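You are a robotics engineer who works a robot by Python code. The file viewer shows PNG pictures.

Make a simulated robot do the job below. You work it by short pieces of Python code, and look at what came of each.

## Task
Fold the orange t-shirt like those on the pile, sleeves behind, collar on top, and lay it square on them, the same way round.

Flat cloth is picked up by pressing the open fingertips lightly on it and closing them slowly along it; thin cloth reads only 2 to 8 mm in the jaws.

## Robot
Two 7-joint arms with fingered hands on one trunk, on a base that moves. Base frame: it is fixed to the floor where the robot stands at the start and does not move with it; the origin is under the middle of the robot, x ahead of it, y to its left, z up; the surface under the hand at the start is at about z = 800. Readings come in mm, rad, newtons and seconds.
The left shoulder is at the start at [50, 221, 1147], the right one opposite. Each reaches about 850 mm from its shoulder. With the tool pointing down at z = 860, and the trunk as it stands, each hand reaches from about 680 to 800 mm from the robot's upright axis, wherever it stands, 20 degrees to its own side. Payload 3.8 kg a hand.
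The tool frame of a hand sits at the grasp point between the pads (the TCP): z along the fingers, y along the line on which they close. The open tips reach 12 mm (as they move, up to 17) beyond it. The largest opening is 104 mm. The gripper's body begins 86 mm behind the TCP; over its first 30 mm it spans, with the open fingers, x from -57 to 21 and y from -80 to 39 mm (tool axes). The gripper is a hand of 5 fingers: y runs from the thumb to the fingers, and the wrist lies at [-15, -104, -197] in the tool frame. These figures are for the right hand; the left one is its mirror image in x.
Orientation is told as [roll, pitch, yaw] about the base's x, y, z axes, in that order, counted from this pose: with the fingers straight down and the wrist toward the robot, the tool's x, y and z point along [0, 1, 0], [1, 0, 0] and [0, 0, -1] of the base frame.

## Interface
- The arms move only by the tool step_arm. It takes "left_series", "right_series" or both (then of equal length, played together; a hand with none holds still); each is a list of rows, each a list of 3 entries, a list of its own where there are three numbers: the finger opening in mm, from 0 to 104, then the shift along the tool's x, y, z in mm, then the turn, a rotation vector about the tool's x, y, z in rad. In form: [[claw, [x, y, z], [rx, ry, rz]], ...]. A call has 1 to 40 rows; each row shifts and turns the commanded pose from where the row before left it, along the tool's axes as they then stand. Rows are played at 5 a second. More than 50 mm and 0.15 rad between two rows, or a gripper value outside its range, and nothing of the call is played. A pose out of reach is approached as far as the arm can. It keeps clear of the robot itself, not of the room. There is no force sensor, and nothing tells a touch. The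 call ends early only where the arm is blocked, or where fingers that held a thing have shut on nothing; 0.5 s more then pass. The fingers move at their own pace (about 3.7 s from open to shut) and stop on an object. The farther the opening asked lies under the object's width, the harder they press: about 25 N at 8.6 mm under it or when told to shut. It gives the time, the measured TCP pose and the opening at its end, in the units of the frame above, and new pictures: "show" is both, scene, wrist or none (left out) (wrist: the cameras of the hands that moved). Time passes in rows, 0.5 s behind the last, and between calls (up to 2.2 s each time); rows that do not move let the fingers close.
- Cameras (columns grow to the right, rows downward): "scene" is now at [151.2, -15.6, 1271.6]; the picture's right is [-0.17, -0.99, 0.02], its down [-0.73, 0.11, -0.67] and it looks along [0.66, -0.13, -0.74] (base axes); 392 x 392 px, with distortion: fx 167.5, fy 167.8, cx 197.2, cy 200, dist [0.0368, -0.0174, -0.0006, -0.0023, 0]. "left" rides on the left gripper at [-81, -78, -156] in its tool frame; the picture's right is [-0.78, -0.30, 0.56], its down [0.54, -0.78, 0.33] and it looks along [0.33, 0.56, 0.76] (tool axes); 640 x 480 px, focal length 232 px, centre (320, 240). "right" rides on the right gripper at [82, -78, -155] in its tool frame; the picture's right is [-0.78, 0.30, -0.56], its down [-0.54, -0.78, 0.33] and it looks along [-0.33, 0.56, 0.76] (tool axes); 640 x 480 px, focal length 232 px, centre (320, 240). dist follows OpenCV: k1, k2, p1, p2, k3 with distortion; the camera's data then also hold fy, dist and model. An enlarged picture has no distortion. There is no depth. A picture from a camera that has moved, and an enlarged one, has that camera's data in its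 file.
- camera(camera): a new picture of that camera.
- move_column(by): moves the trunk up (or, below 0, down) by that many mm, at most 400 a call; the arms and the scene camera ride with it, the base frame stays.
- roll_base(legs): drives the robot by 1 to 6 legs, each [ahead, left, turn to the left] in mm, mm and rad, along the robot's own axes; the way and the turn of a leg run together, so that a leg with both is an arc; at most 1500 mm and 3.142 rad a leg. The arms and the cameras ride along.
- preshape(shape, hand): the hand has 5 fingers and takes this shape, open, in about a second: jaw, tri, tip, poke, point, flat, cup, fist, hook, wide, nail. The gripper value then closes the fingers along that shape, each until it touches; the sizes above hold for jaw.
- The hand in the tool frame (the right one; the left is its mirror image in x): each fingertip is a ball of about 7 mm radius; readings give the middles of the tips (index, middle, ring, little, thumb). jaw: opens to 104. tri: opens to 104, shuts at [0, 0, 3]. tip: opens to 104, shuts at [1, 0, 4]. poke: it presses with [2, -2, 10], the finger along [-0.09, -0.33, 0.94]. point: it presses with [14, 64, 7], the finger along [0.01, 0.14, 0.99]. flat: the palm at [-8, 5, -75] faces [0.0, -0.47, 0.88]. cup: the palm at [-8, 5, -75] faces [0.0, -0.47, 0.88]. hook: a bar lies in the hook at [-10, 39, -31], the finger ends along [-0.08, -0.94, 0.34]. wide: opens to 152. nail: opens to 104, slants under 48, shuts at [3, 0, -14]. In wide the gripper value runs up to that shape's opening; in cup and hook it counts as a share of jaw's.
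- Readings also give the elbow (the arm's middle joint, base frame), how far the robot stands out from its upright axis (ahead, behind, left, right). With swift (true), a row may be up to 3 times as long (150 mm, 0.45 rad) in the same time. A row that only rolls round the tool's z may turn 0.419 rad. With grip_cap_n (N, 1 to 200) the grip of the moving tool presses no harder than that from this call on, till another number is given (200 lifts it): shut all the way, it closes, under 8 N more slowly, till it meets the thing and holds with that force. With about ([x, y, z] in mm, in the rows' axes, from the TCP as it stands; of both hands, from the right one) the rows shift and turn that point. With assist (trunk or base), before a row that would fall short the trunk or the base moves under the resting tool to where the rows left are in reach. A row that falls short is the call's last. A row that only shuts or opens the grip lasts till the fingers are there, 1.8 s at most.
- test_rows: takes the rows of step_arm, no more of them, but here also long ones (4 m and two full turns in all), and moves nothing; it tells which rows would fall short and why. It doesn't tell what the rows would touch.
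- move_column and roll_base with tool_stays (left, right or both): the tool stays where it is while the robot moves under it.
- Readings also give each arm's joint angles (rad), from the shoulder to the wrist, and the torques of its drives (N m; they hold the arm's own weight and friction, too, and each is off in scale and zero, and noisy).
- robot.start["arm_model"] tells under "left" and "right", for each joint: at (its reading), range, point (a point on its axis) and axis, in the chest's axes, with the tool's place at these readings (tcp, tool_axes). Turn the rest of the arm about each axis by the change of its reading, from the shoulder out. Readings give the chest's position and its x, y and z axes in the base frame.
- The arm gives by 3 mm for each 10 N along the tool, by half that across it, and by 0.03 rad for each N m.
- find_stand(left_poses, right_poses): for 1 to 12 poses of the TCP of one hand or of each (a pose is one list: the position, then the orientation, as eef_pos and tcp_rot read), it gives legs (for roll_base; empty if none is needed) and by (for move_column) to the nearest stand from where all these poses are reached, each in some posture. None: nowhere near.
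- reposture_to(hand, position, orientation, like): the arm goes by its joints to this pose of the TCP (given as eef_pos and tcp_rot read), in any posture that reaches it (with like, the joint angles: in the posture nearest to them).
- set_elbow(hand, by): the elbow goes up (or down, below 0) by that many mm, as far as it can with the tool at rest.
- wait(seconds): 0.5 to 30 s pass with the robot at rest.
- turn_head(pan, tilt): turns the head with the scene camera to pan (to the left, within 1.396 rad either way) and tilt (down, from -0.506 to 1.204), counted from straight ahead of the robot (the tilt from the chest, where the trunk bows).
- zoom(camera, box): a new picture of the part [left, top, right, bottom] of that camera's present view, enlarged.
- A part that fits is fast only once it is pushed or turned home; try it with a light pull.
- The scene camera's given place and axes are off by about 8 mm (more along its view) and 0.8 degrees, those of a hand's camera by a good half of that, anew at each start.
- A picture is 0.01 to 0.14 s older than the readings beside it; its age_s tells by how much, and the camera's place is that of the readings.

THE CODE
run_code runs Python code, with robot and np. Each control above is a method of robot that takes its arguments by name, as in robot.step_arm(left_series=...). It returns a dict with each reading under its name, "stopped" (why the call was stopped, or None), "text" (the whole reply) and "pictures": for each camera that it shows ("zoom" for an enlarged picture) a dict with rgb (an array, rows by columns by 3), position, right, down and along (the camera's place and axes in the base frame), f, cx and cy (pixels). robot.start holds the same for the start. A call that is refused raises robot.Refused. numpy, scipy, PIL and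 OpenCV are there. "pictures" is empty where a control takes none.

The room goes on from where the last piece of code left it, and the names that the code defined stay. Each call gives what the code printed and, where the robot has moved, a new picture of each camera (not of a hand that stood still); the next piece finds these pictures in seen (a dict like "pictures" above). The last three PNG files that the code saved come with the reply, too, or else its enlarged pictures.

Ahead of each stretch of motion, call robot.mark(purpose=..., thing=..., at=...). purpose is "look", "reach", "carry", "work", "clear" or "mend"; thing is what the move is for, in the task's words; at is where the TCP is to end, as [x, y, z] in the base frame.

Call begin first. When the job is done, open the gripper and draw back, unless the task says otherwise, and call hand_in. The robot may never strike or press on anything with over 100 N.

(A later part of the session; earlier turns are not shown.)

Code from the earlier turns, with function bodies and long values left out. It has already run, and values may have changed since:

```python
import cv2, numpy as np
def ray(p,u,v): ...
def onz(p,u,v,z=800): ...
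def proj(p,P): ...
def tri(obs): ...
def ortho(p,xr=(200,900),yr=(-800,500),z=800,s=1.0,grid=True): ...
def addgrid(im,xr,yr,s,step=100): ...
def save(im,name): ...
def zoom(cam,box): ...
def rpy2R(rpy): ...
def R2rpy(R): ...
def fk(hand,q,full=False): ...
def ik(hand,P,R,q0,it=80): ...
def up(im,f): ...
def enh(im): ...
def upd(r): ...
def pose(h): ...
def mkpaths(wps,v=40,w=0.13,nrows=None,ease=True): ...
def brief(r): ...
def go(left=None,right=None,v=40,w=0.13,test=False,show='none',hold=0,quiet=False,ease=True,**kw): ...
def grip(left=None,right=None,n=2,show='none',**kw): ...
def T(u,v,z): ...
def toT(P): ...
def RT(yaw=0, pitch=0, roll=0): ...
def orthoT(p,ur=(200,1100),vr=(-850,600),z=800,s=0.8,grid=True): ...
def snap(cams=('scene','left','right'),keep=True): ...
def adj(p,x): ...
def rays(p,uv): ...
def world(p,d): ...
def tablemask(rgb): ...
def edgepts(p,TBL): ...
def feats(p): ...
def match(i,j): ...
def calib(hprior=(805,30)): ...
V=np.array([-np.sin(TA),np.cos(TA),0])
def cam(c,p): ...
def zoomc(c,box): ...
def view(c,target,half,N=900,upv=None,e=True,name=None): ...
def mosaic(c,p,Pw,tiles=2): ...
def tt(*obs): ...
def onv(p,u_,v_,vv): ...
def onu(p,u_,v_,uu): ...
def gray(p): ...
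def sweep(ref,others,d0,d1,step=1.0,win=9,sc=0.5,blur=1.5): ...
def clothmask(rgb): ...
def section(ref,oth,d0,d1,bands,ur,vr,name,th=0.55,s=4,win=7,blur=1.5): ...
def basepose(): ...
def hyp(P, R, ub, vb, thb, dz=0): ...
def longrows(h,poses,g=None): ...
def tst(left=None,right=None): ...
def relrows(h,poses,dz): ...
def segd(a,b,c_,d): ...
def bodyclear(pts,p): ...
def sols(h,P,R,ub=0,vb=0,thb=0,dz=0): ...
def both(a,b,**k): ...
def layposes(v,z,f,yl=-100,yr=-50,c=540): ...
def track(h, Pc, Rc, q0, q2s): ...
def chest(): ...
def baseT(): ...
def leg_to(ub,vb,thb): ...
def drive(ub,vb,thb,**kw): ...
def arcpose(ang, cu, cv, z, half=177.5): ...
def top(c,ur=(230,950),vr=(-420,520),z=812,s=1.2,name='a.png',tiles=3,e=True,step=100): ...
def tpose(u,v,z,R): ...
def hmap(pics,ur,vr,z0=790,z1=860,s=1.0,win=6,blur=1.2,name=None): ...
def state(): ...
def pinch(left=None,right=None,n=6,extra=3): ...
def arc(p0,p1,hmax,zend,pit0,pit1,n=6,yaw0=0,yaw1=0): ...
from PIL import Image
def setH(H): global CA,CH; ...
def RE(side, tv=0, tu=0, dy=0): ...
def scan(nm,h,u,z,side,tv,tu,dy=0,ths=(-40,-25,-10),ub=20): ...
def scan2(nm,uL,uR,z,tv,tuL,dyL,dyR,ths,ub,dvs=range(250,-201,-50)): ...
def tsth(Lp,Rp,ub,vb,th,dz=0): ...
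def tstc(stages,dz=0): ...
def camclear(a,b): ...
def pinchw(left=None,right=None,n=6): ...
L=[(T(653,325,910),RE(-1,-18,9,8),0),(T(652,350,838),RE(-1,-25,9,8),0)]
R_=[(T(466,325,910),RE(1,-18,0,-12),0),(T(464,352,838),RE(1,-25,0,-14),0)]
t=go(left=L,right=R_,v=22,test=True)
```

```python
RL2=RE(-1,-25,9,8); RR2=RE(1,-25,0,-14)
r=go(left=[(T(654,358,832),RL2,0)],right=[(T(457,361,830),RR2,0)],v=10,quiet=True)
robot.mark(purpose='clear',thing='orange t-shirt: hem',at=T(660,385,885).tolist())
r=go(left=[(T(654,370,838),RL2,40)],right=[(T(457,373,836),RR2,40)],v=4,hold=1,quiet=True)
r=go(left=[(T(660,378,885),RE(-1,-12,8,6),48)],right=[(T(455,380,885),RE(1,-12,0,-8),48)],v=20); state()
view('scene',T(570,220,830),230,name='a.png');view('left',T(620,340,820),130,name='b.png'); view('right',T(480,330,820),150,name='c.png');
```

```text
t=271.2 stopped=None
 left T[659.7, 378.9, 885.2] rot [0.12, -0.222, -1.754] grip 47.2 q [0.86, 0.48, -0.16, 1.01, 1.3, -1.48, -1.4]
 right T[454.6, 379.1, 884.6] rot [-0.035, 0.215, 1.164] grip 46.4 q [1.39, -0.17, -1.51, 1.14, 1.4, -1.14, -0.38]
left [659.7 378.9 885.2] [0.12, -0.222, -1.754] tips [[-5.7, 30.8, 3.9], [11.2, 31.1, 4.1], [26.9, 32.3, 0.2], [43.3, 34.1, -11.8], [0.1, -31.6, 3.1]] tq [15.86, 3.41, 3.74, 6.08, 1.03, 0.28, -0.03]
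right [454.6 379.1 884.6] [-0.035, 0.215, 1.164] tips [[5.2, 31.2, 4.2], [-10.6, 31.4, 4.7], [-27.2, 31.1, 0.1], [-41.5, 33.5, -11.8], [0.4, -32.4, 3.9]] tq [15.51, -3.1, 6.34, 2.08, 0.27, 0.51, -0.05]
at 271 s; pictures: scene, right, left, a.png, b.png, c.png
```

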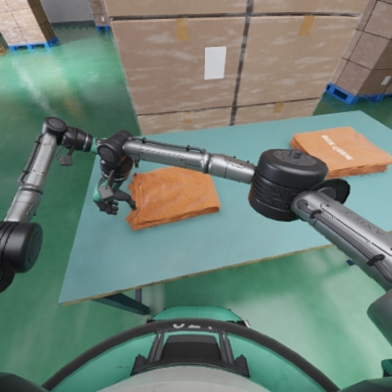

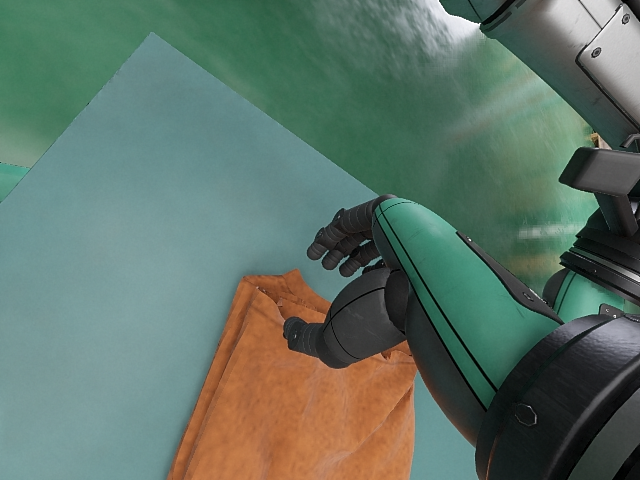

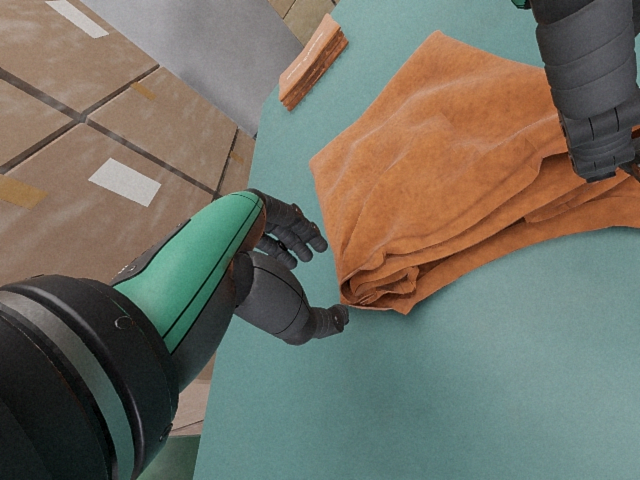

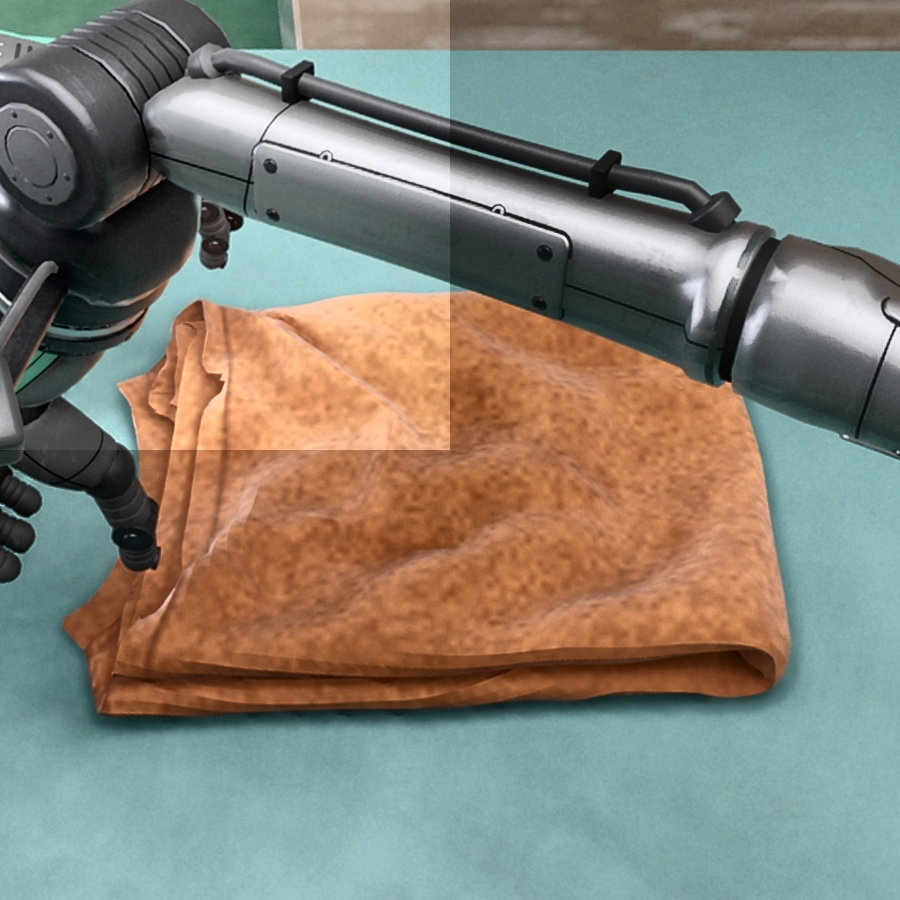

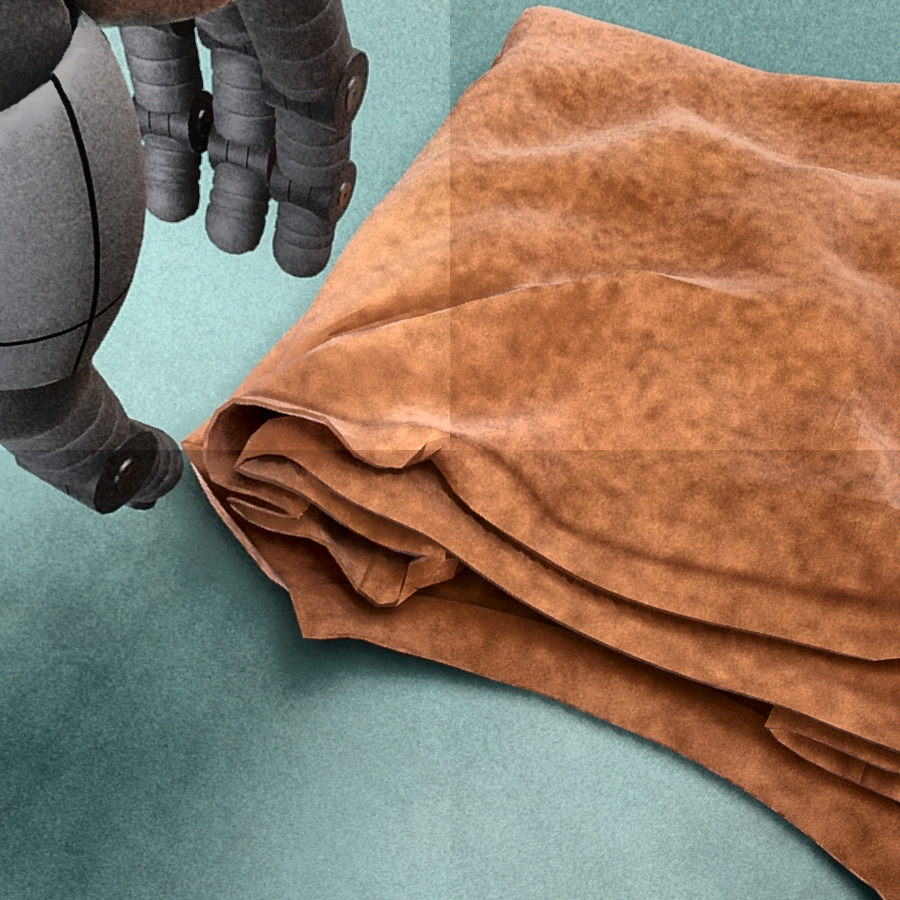

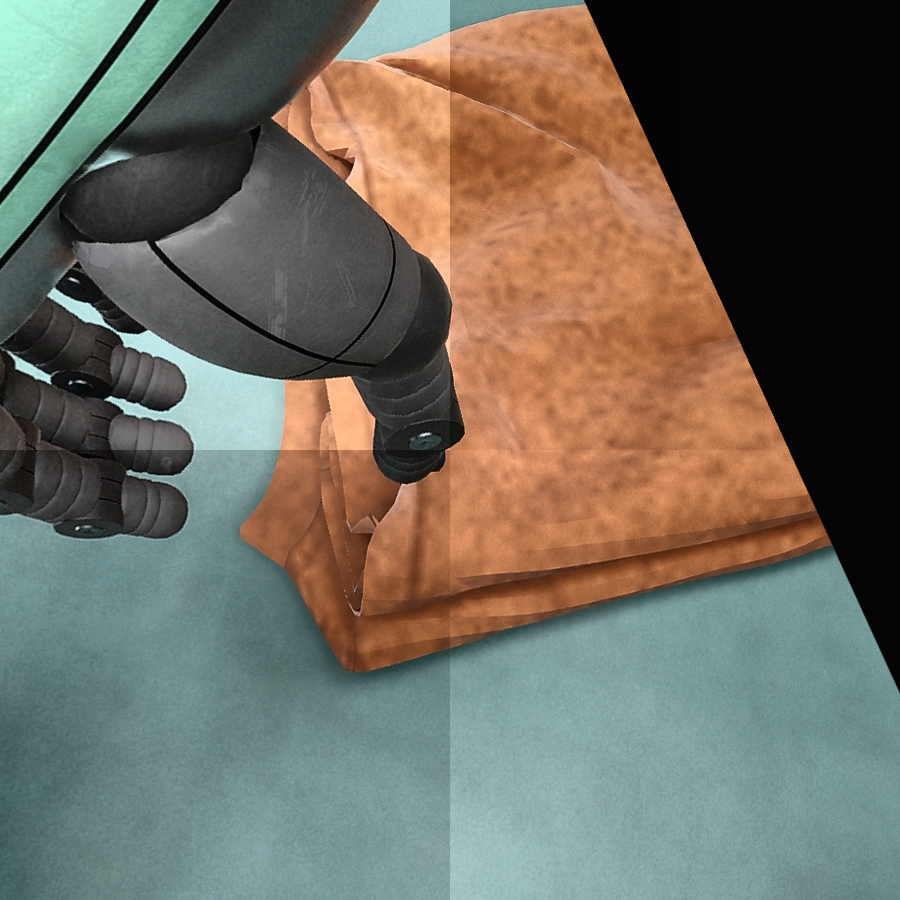

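```python
qs=view('scene',T(660,360,820),70,name='a.png'); ql=view('left',T(660,360,820),70,name='b.png')
qs2=view('scene',T(460,360,820),70); qr=view('right',T(460,360,820),70)
save(np.hstack([enh(qs2['rgb']),enh(qr['rgb'])]),'c.png')
```

```text
at 271 s; pictures: a.png, b.png, c.png
```

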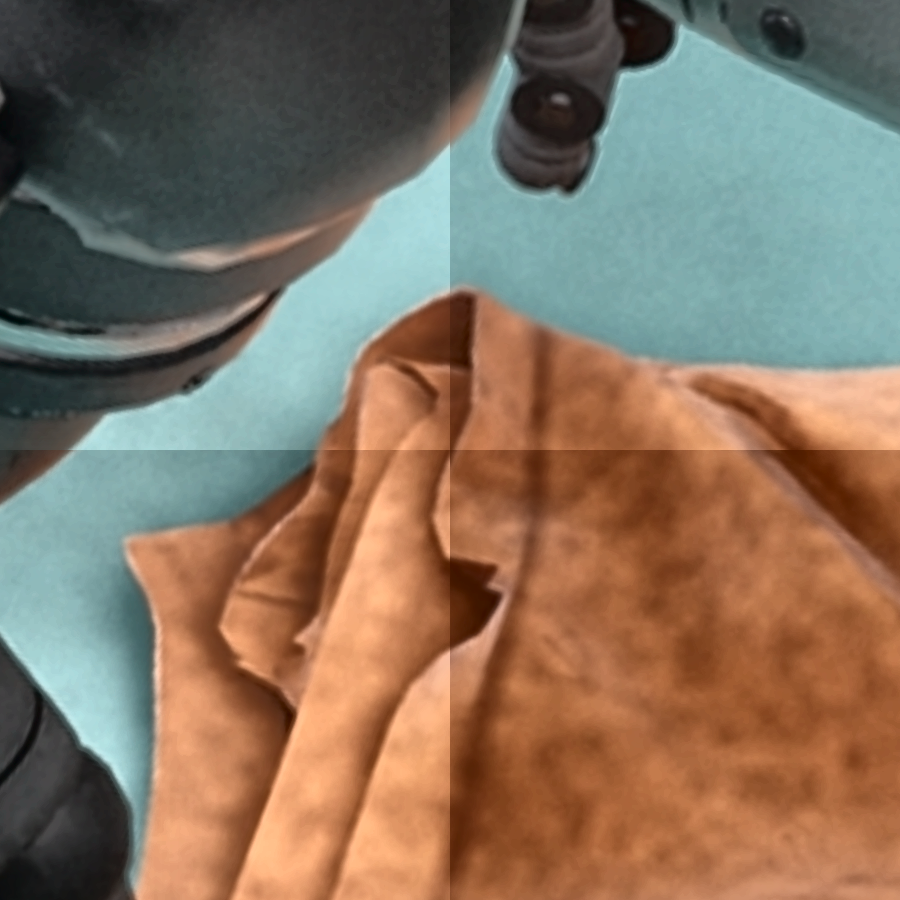

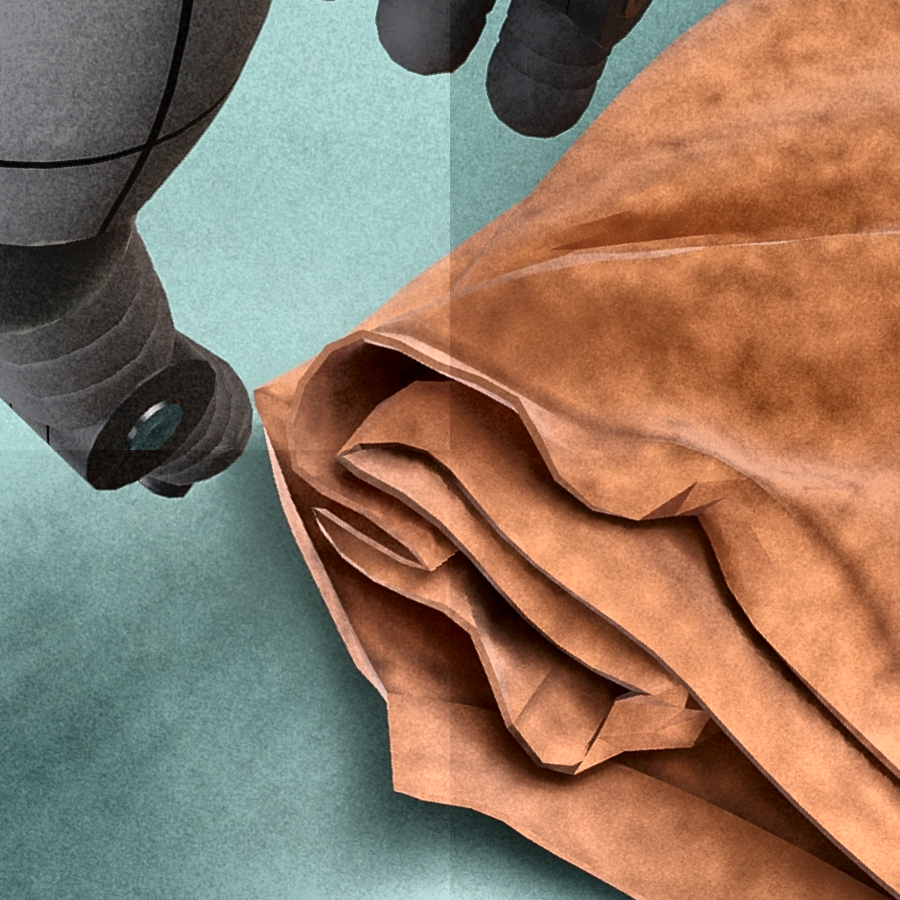

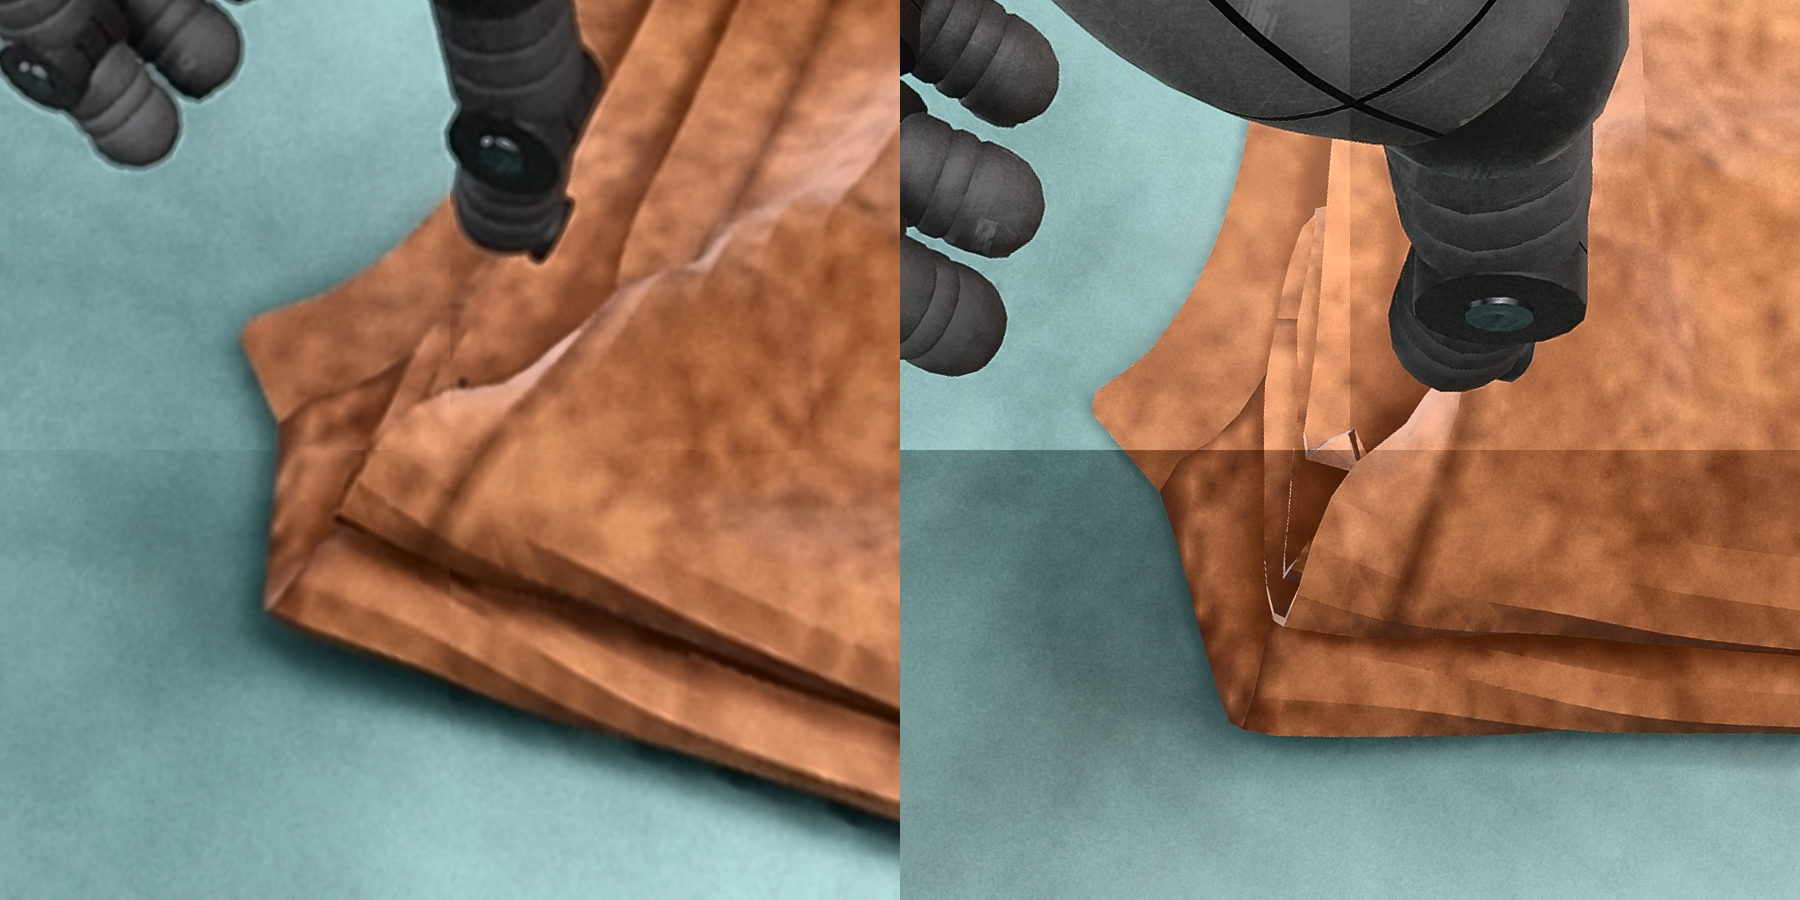

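```python
print('far collar tip',tt((qs,126,541),(ql,394,792)))
print('far collar base',tt((qs,232,522),(ql,387,697)))
print('far hem loop top',tt((qs,472,291),(ql,364,335)))
print('far hem notch',tt((qs,500,592),(ql,703,517)))
print('far flap tip',tt((qs,221,628),(ql,510,735)))
print('far shoulder corner z808',toT(onz(ql,256,390,808)), 'z815',toT(onz(ql,256,390,815)))
print('near collar tip',tt((qs2,243,330),(qr,193,403)))
print('near collar base',tt((qs2,280,424),(qr,262,490)))
print('near shoulder',tt((qs2,267,608),(qr,340,725)))
print('near hem corner',tt((qs2,338,517),(qr,382,624)))
for n,x in[('tip',(193,403)),('base',(262,490)),('sh',(340,725))]: print(n,toT(onz(qr,*x,805)).round())
```

```text
far collar tip (array([630.9, 405.6, 813.7]), array([2.4, 2.4]))
far collar base (array([644.3, 392.7, 808.5]), array([2.4, 2.4]))
far hem loop top (array([676.6, 361.4, 837.1]), array([1.3, 1.3]))
far hem notch (array([624.2, 344.6, 822.8]), array([3., 3.]))
far flap tip (array([625. , 387. , 807.4]), array([0.1, 0.1]))
far shoulder corner z808 [700.8858 363.5807 808.    ] z815 [695.6685 367.8096 815.    ]
near collar tip (array([462.8, 398. , 827.8]), array([1.5, 1.5]))
near collar base (array([451.1, 386.6, 823.5]), array([1.6, 1.6]))
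near shoulder (array([413.9, 371.1, 832.2]), array([1.2, 1.2]))
near hem corner (array([426.2, 365.4, 842.1]), array([1.8, 1.8]))
tip [472. 404. 805.]
base [457. 391. 805.]
sh [419. 374. 805.]
at 271 s; pictures: none, as the robot has not moved
```

```python
setH(1192)
print('dv 250..-200')
for dyL,dyR,tv,tu in[(10,-10,25,15),(20,-15,30,15),(20,-20,35,20)]:
    print(dyL,dyR,tv,tu)
    scan2('final',737,529,885,tv,tu,dyL,dyR,(-26,-19,-12),35)
    scan2('mid',737,529,1050,tv*0.7,tu+3,dyL,dyR,(-26,-19,-12),35)
    scan2('high',737,529,1190,5,tu+5,dyL,dyR,(-26,-19,-12),35)
for dl,dr in[(0,0),(-6,6),(4,-4)]:
    print(dl,dr,camclear((T(664,362,819),RE(-1,-15,6,dl)),(T(448,365,820),RE(1,-15,0,dr))))
    tst([(T(664,362,816),RE(-1,-15,6,dl))],[(T(448,365,817),RE(1,-15,0,dr))])
```

```text
dv 250..-200
10 -10 25 15
final                      -26:RRR######L | -19:RR######LL | -12:#######LLL
mid                        -26:RRR####### | -19:R########L | -12:########LL
high                       -26:RRRR###### | -19:RRR######L | -12:RR######LL
20 -15 30 15
final                      -26:RR#######L | -19:R#######LL | -12:#######LLL
mid                        -26:RR######## | -19:R########L | -12:########LL
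high                       -26:RRRR###### | -19:RRR####### | -12:RR#######L
20 -20 35 20
final                      -26:RR#######L | -19:R#######LL | -12:#######LLL
mid                        -26:RR######## | -19:R######### | -12:#########L
high                       -26:RRRR###### | -19:RR######## | -12:R########L
0 0 (78, array([-122.,   78., -145.]))
   [('every', '')]
-6 6 (91, array([-139.,   71., -146.]))
   [('every', '')]
4 -4 (71, array([-111.,   80., -145.]))
   [('every', '')]
at 271 s; pictures: scene
```

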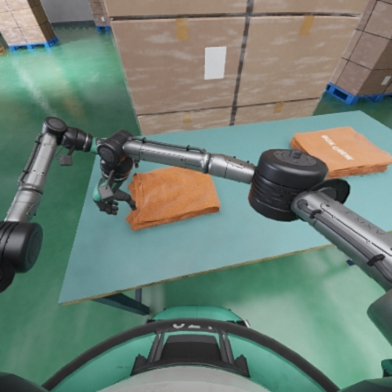

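```python
RL3=RE(-1,-15,6,-6); RR3=RE(1,-15,0,6)
robot.mark(purpose='reach',thing='orange t-shirt: both shoulders with the hem',at=T(664,363,818).tolist())
r=go(left=[(T(664,368,850),RL3,52),(T(664,366,830),RL3,52)],right=[(T(448,370,850),RR3,58),(T(448,368,831),RR3,58)],v=[18,12],quiet=True); state()
r=go(left=[(T(664,364,819),RL3,52)],right=[(T(448,366,820),RR3,58)],v=6,quiet=True); state()
view('left',T(664,362,812),80,name='a.png'); view('right',T(448,365,812),80,name='b.png'); view('scene',T(470,365,815),90,name='c.png');
```

```text
left [663.7 365.4 830. ] [0.135, -0.248, -1.965] tips [[-5.6, 32.8, 4.3], [11.2, 32.7, 4.0], [27.5, 33.0, 1.1], [42.7, 35.4, -11.3], [0.6, -32.5, 3.1]] tq [17.05, 3.24, 1.74, 6.45, 0.9, -0.13, 0.03]
right [448.  369.3 831. ] [0.03, 0.257, 1.422] tips [[6.1, 36.0, 4.2], [-10.4, 35.8, 3.8], [-28.0, 36.4, -0.3], [-42.9, 39.4, -12.2], [-0.1, -36.6, 3.1]] tq [15.47, -3.48, 5.29, 2.98, 0.32, 0.43, 0.01]
left [664.2 364.7 821.7] [0.136, -0.244, -1.964] tips [[-5.6, 32.8, 4.3], [11.2, 32.7, 4.0], [27.5, 33.0, 1.1], [42.7, 35.4, -11.3], [0.6, -32.5, 3.1]] tq [15.38, 1.29, 0.75, 4.73, 0.5, 0.14, 0.01]
right [447.7 365.9 820.5] [0.03, 0.257, 1.422] tips [[6.1, 36.0, 4.2], [-10.4, 35.8, 3.8], [-28.0, 36.4, -0.3], [-42.9, 39.4, -12.2], [-0.1, -36.6, 3.1]] tq [15.2, -4.42, 5.3, 2.84, 0.38, 0.43, -0.06]
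at 274 s; pictures: scene, right, left, a.png, b.png, c.png
```

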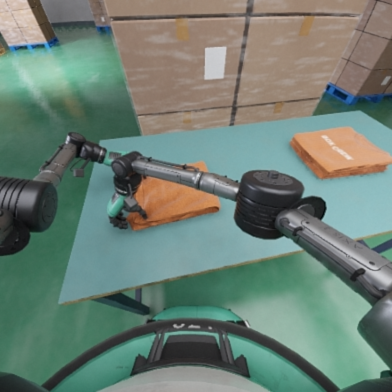

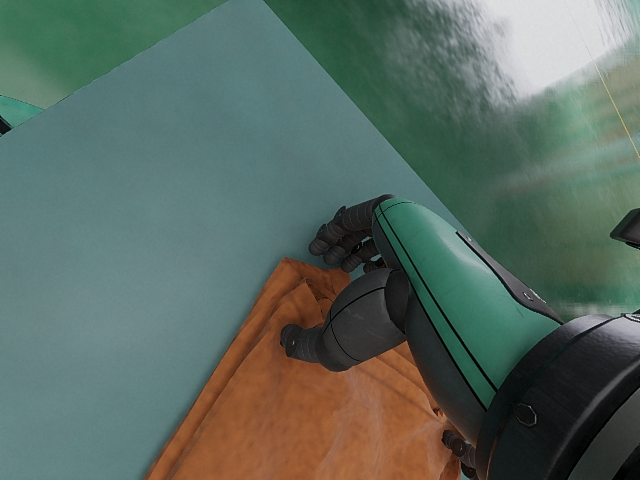

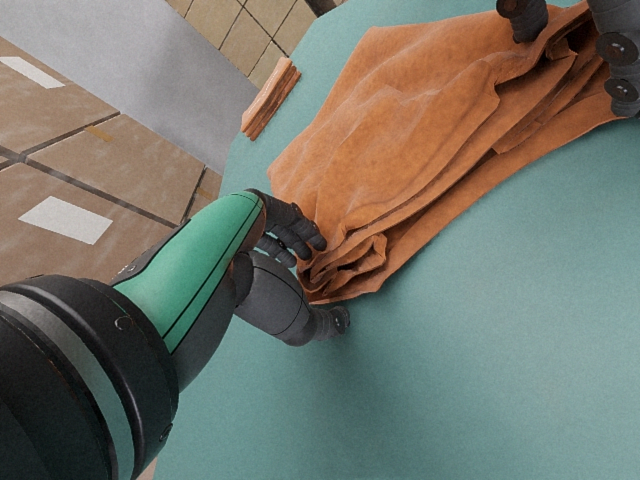

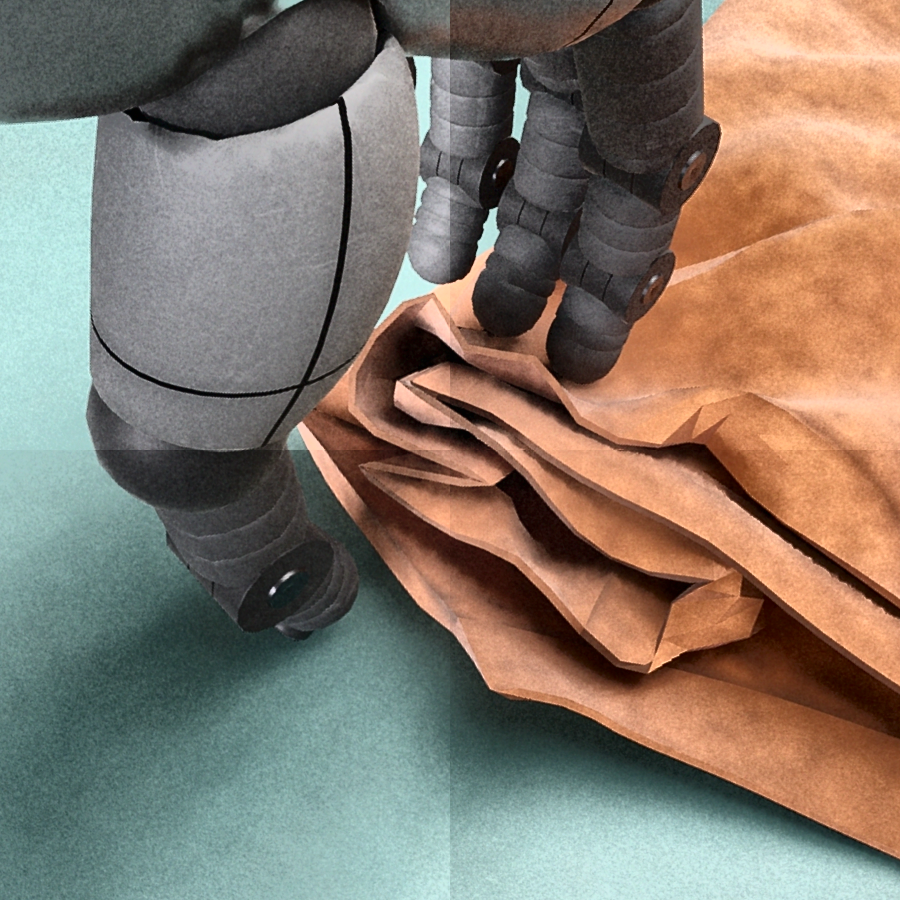

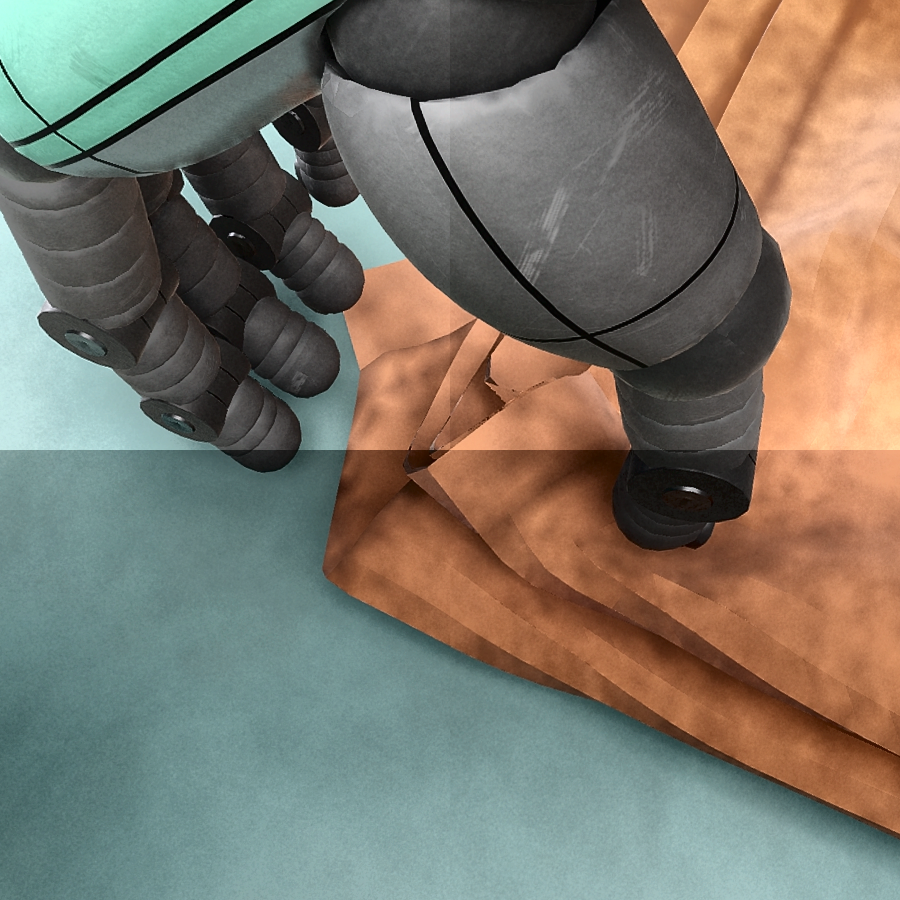

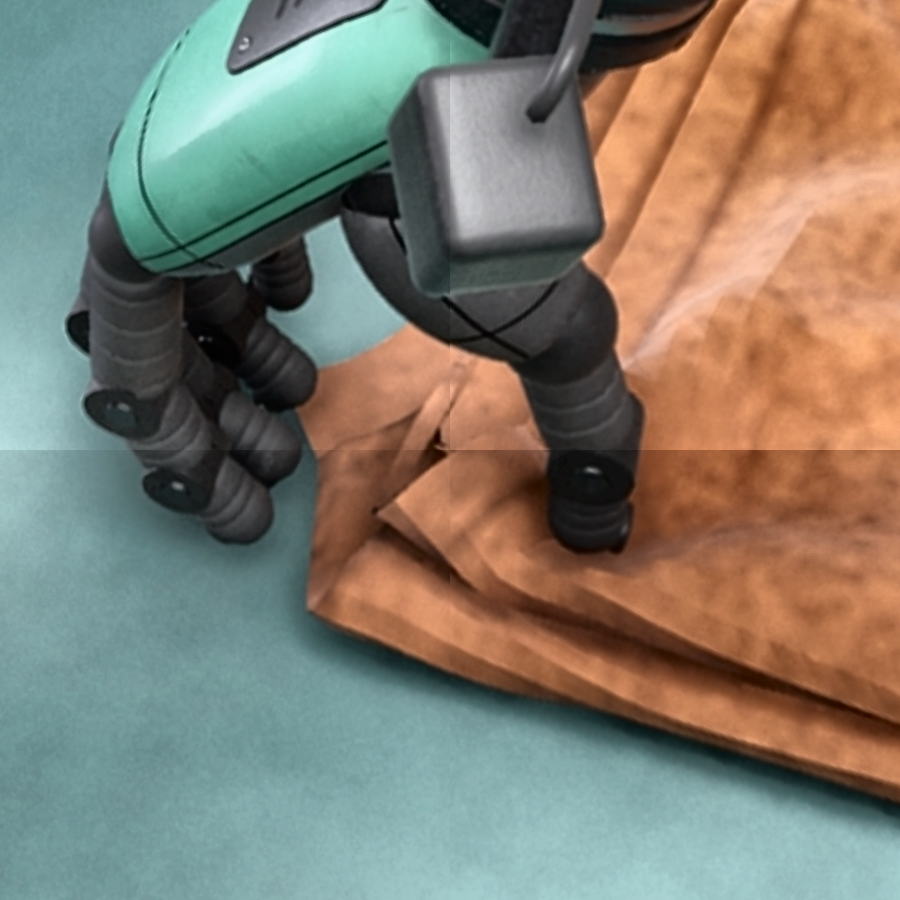

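```python
r=go(right=[(T(448,366,815),RR3,58)],v=5,quiet=True); state()
view('right',T(448,385,805),45,name='a.png');
```

```text
left [663.9 364.5 822.3] [0.136, -0.243, -1.964] tips [[-5.6, 32.8, 4.3], [11.2, 32.7, 4.0], [27.5, 33.0, 1.1], [42.7, 35.4, -11.3], [0.0, -34.4, 3.2]] tq [14.91, 1.54, 1.13, 4.94, 0.45, 0.26, -0.1]
right [447.5 366.8 818.3] [0.023, 0.26, 1.42] tips [[6.0, 35.0, 4.3], [-11.5, 34.9, 3.9], [-28.0, 36.4, -0.3], [-42.9, 39.4, -12.2], [-0.1, -36.6, 3.1]] tq [12.83, -2.12, 3.64, 1.99, -0.16, 0.13, -0.11]
at 275 s; pictures: scene, a.png
```

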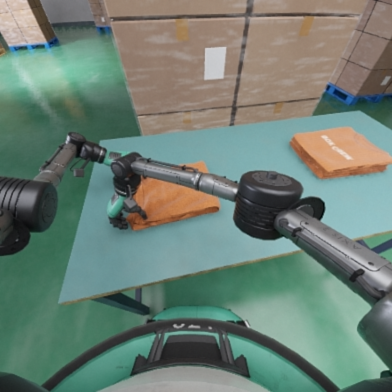

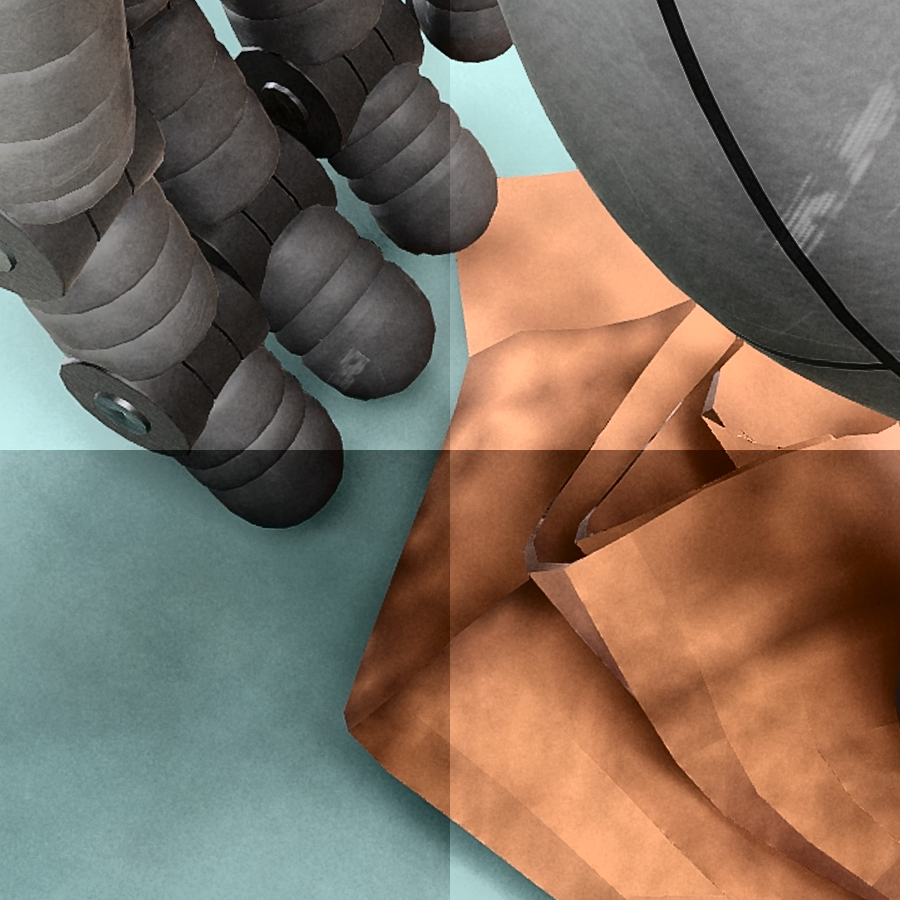

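```python
pinchw(left=(0,-18,-6),right=(0,-15,-6),n=9)
robot.mark(purpose='carry',thing='orange t-shirt: turn it over and lay it on the pile',at=T(737,-690,885).tolist())
r=go(left=[(T(664,343,865),RL3,0)],right=[(T(448,347,863),RR3,0)],v=14,quiet=True); state()
view('left',T(640,345,840),110,name='a.png'); view('right',T(455,345,840),110,name='b.png'); view('scene',T(540,330,840),170,name='c.png');
```

```text
None 277.1
left [664.6 345.3 819.6] [0.143, -0.251, -1.965] tips [[-14.5, 6.6, 2.8], [11.0, 6.4, 3.7], [26.9, 1.9, 0.2], [42.9, 4.2, -12.2], [-3.4, -9.6, 3.2]] tq [13.0, 1.8, 0.27, 3.03, -0.61, 0.12, -0.15]
right [447.4 351.8 811.9] [0.021, 0.26, 1.419] tips [[6.3, 3.7, 3.5], [-11.1, 1.2, 4.9], [-27.7, 1.6, 0.8], [-42.3, 3.6, -12.6], [-1.4, -23.4, 3.9]] tq [13.65, -2.52, 3.53, 1.44, -0.06, -0.06, -0.05]
left [663.7 343.5 859.1] [0.128, -0.244, -1.965] tips [[-7.3, 11.1, 5.1], [10.9, 5.8, 4.4], [27.3, 0.5, -0.5], [43.1, 3.0, -12.5], [-4.0, -6.7, 1.5]] tq [18.14, 2.72, 2.53, 5.9, 1.0, -0.01, -0.07]
right [448.2 345.6 859.2] [0.031, 0.26, 1.413] tips [[5.8, 1.9, 4.5], [-11.1, 1.2, 4.9], [-27.8, -0.9, 0.2], [-42.6, 1.8, -11.7], [1.6, -15.5, 3.8]] tq [16.69, -3.66, 6.53, 2.34, 0.48, 0.25, 0.03]
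at 280 s; pictures: scene, right, left, a.png, b.png, c.png
```

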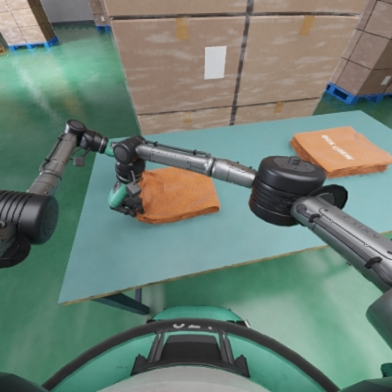

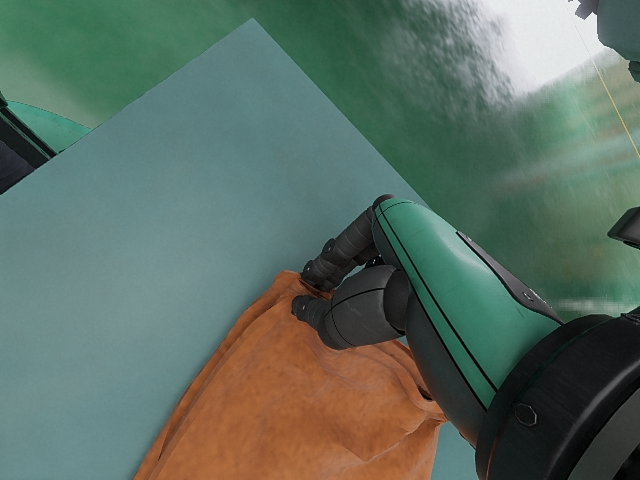

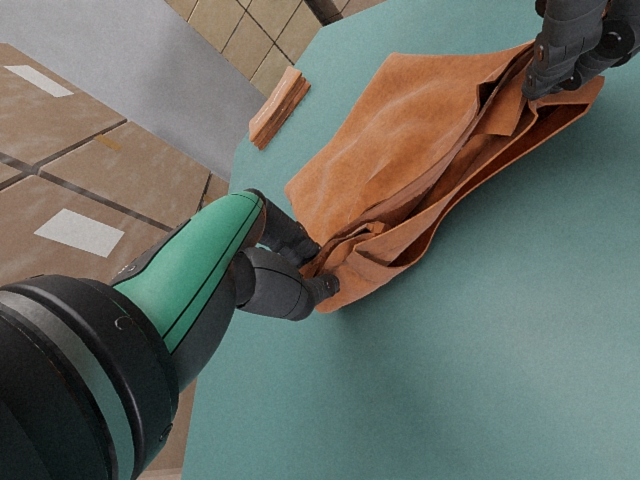

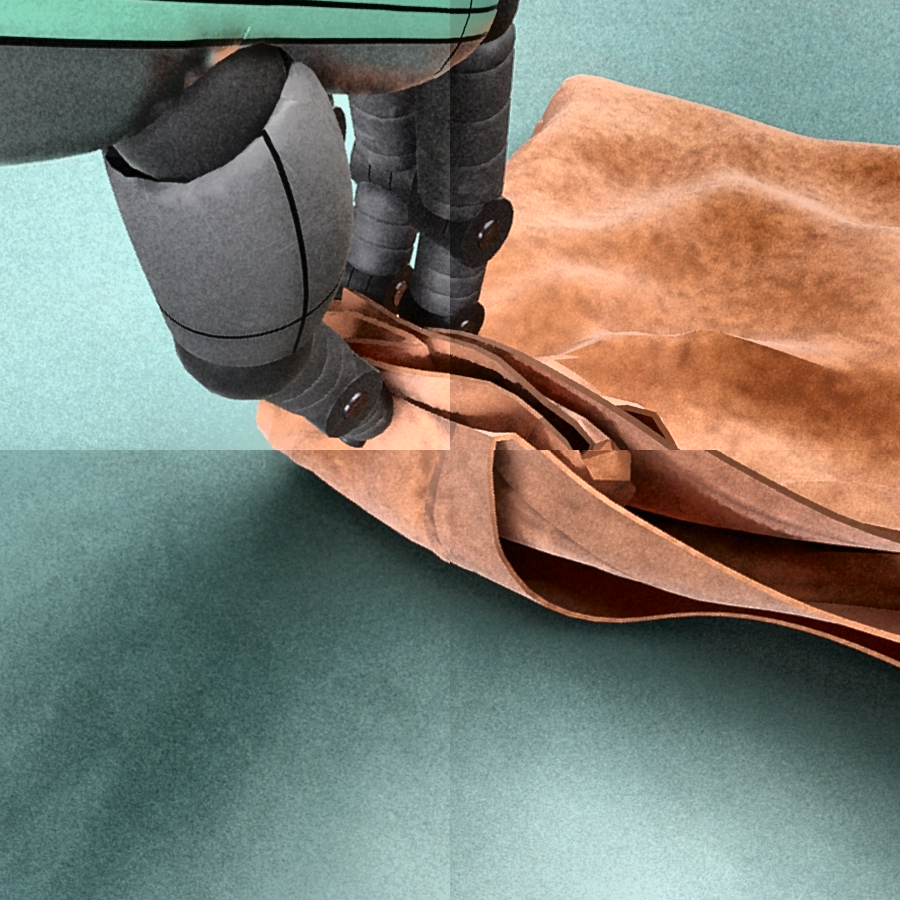

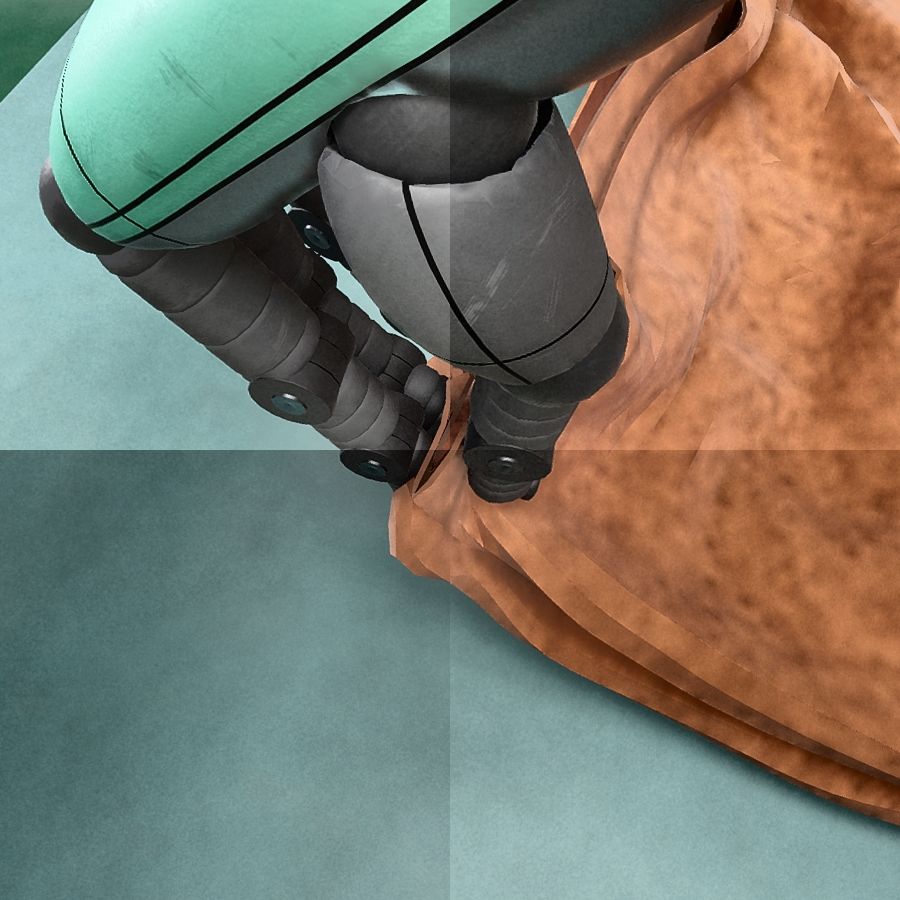

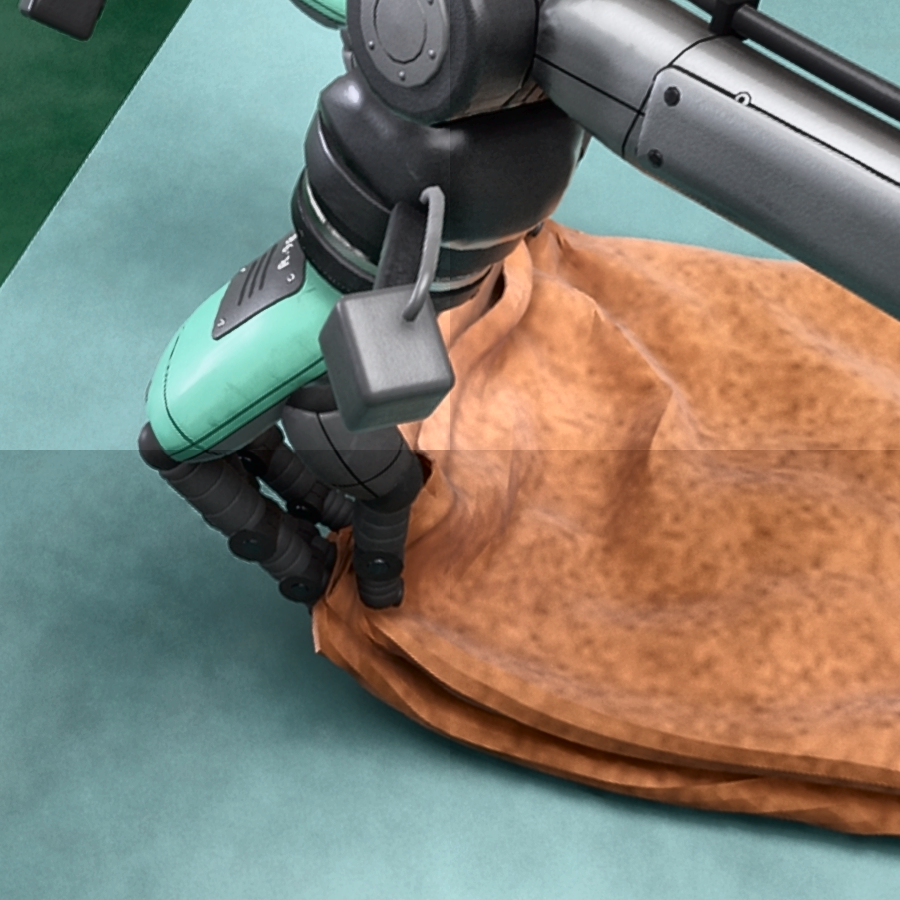

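```python
uL,uR=736,523
B3=(35,-505,-14); B4=(35,-635,-14)
def PP(v,z,tv,tu,dl,dr): return (T(uL,v,z),RE(-1,tv,tu,dl)),(T(uR,v,z),RE(1,tv,0,dr))
hi=PP(-395,1195,3,18,8,-8)
lay1=[PP(-405,1150,6,18,9,-9),PP(-450,1100,10,18,10,-10),PP(-497,1042,15,17,12,-12)]
lay2=[PP(-660,975,24,16,14,-12),PP(-688,888,30,15,15,-12)]
Lup=[(T(668,338,950),RE(-1,-10,9,-3)),(T(685,348,1080),RE(-1,-3,14,3)),hyp(*hi[0],*B3)]
Rup=[(T(453,340,950),RE(1,-10,0,3)),(T(471,345,1080),RE(1,-3,0,-3)),hyp(*hi[1],*B3)]
print(toT(Lup[-1][0]).round(),toT(Rup[-1][0]).round())
for a,b in [hi]+lay1+lay2: print(camclear(a,b))
tst(Lup+[hyp(*x[0],*B3) for x in lay1]+[hyp(*x[0],*B4) for x in lay2],Rup+[hyp(*x[1],*B3) for x in lay1]+[hyp(*x[1],*B4) for x in lay2]);
```

```text
[ 700.  376. 1195.] [ 487.  369. 1195.]
(26, array([ -68.,   74., -120.]))
(23, array([ -65.,   72., -120.]))
(20, array([ -63.,   68., -120.]))
(19, array([ -61.,   64., -122.]))
(19, array([ -63.,   57., -126.]))
(21, array([ -66.,   54., -129.]))
   [('every', '')]
at 280 s; pictures: scene
```

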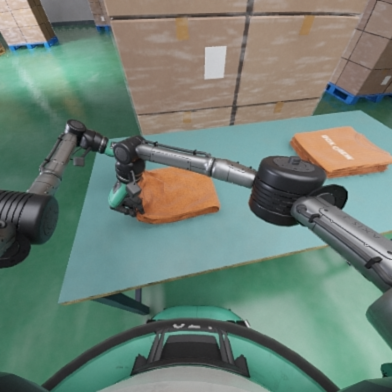

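```python
def PP(v,z,tv,tu,dl,dr,tr=8): return (T(uL,v,z),RE(-1,tv,tu,dl)),(T(uR,v,z),RE(1,tv,tr,dr))
hi=PP(-395,1195,3,13,6,-6)
lay1=[PP(-405,1150,6,13,6,-6),PP(-450,1100,10,13,7,-7),PP(-497,1042,15,13,8,-8)]
lay2=[PP(-660,975,24,13,10,-10),PP(-688,888,30,13,10,-10)]
Lup=[(T(668,338,950),RE(-1,-10,8,-3)),(T(685,350,1080),RE(-1,-3,11,2)),hyp(*hi[0],*B3)]
Rup=[(T(453,340,950),RE(1,-10,2,3)),(T(471,347,1080),RE(1,-3,5,-2)),hyp(*hi[1],*B3)]
for a,b in [hi]+lay1+lay2: print(camclear(a,b))
t=tst(Lup+[hyp(*x[0],*B3) for x in lay1]+[hyp(*x[0],*B4) for x in lay2],Rup+[hyp(*x[1],*B3) for x in lay1]+[hyp(*x[1],*B4) for x in lay2]);
```

```text
(49, array([-101.,   78., -118.]))
(48, array([-101.,   76., -118.]))
(45, array([ -99.,   74., -118.]))
(43, array([ -97.,   70., -119.]))
(39, array([ -94.,   64., -121.]))
(39, array([ -94.,   61., -123.]))
   [('every', '')]
at 280 s; pictures: scene
```

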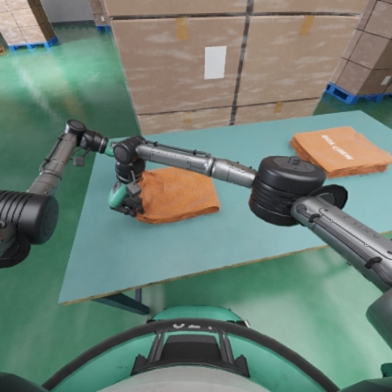

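```python
r=go(left=[(p,R,0) for p,R in Lup],right=[(p,R,0) for p,R in Rup],v=22); state()
P=snap()
Image.fromarray(P['scene']['rgb']).resize((1000,1000),Image.LANCZOS).save('a.png')
view('left',T(600,370,1080),220,name='b.png',upv=-V); view('right',T(560,370,1060),250,name='c.png');
```

```text
t=283.9 stopped=None
 left T[699.8, 375.4, 1194.7] rot [0.236, 0.031, -1.687] grip 0.0 q [1.66, 0.39, -0.39, 0.72, 1.03, -1.78, -1.13]
 right T[487.8, 371.4, 1194.5] rot [-0.133, -0.063, 1.249] grip 0.0 q [1.99, -0.07, -1.39, 1.06, 2.04, -1.19, -0.58]
left [ 699.8  375.4 1194.7] [0.236, 0.031, -1.687] tips [[-3.3, 9.8, 4.9], [11.5, 4.6, 3.5], [26.9, 0.0, 0.3], [42.7, 1.9, -12.3], [-3.6, -7.1, 1.7]] tq [18.68, -0.34, 2.49, 5.79, 0.51, 0.74, 0.04]
right [ 487.8  371.4 1194.5] [-0.133, -0.063, 1.249] tips [[5.8, 1.9, 4.5], [-10.7, 3.0, 5.9], [-26.7, -0.5, 1.1], [-42.6, 1.8, -11.7], [0.3, -14.3, 3.1]] tq [16.55, 3.28, 6.94, -1.26, 0.29, 0.9, 0.04]
at 285 s; pictures: scene, right, left, a.png, b.png, c.png
```

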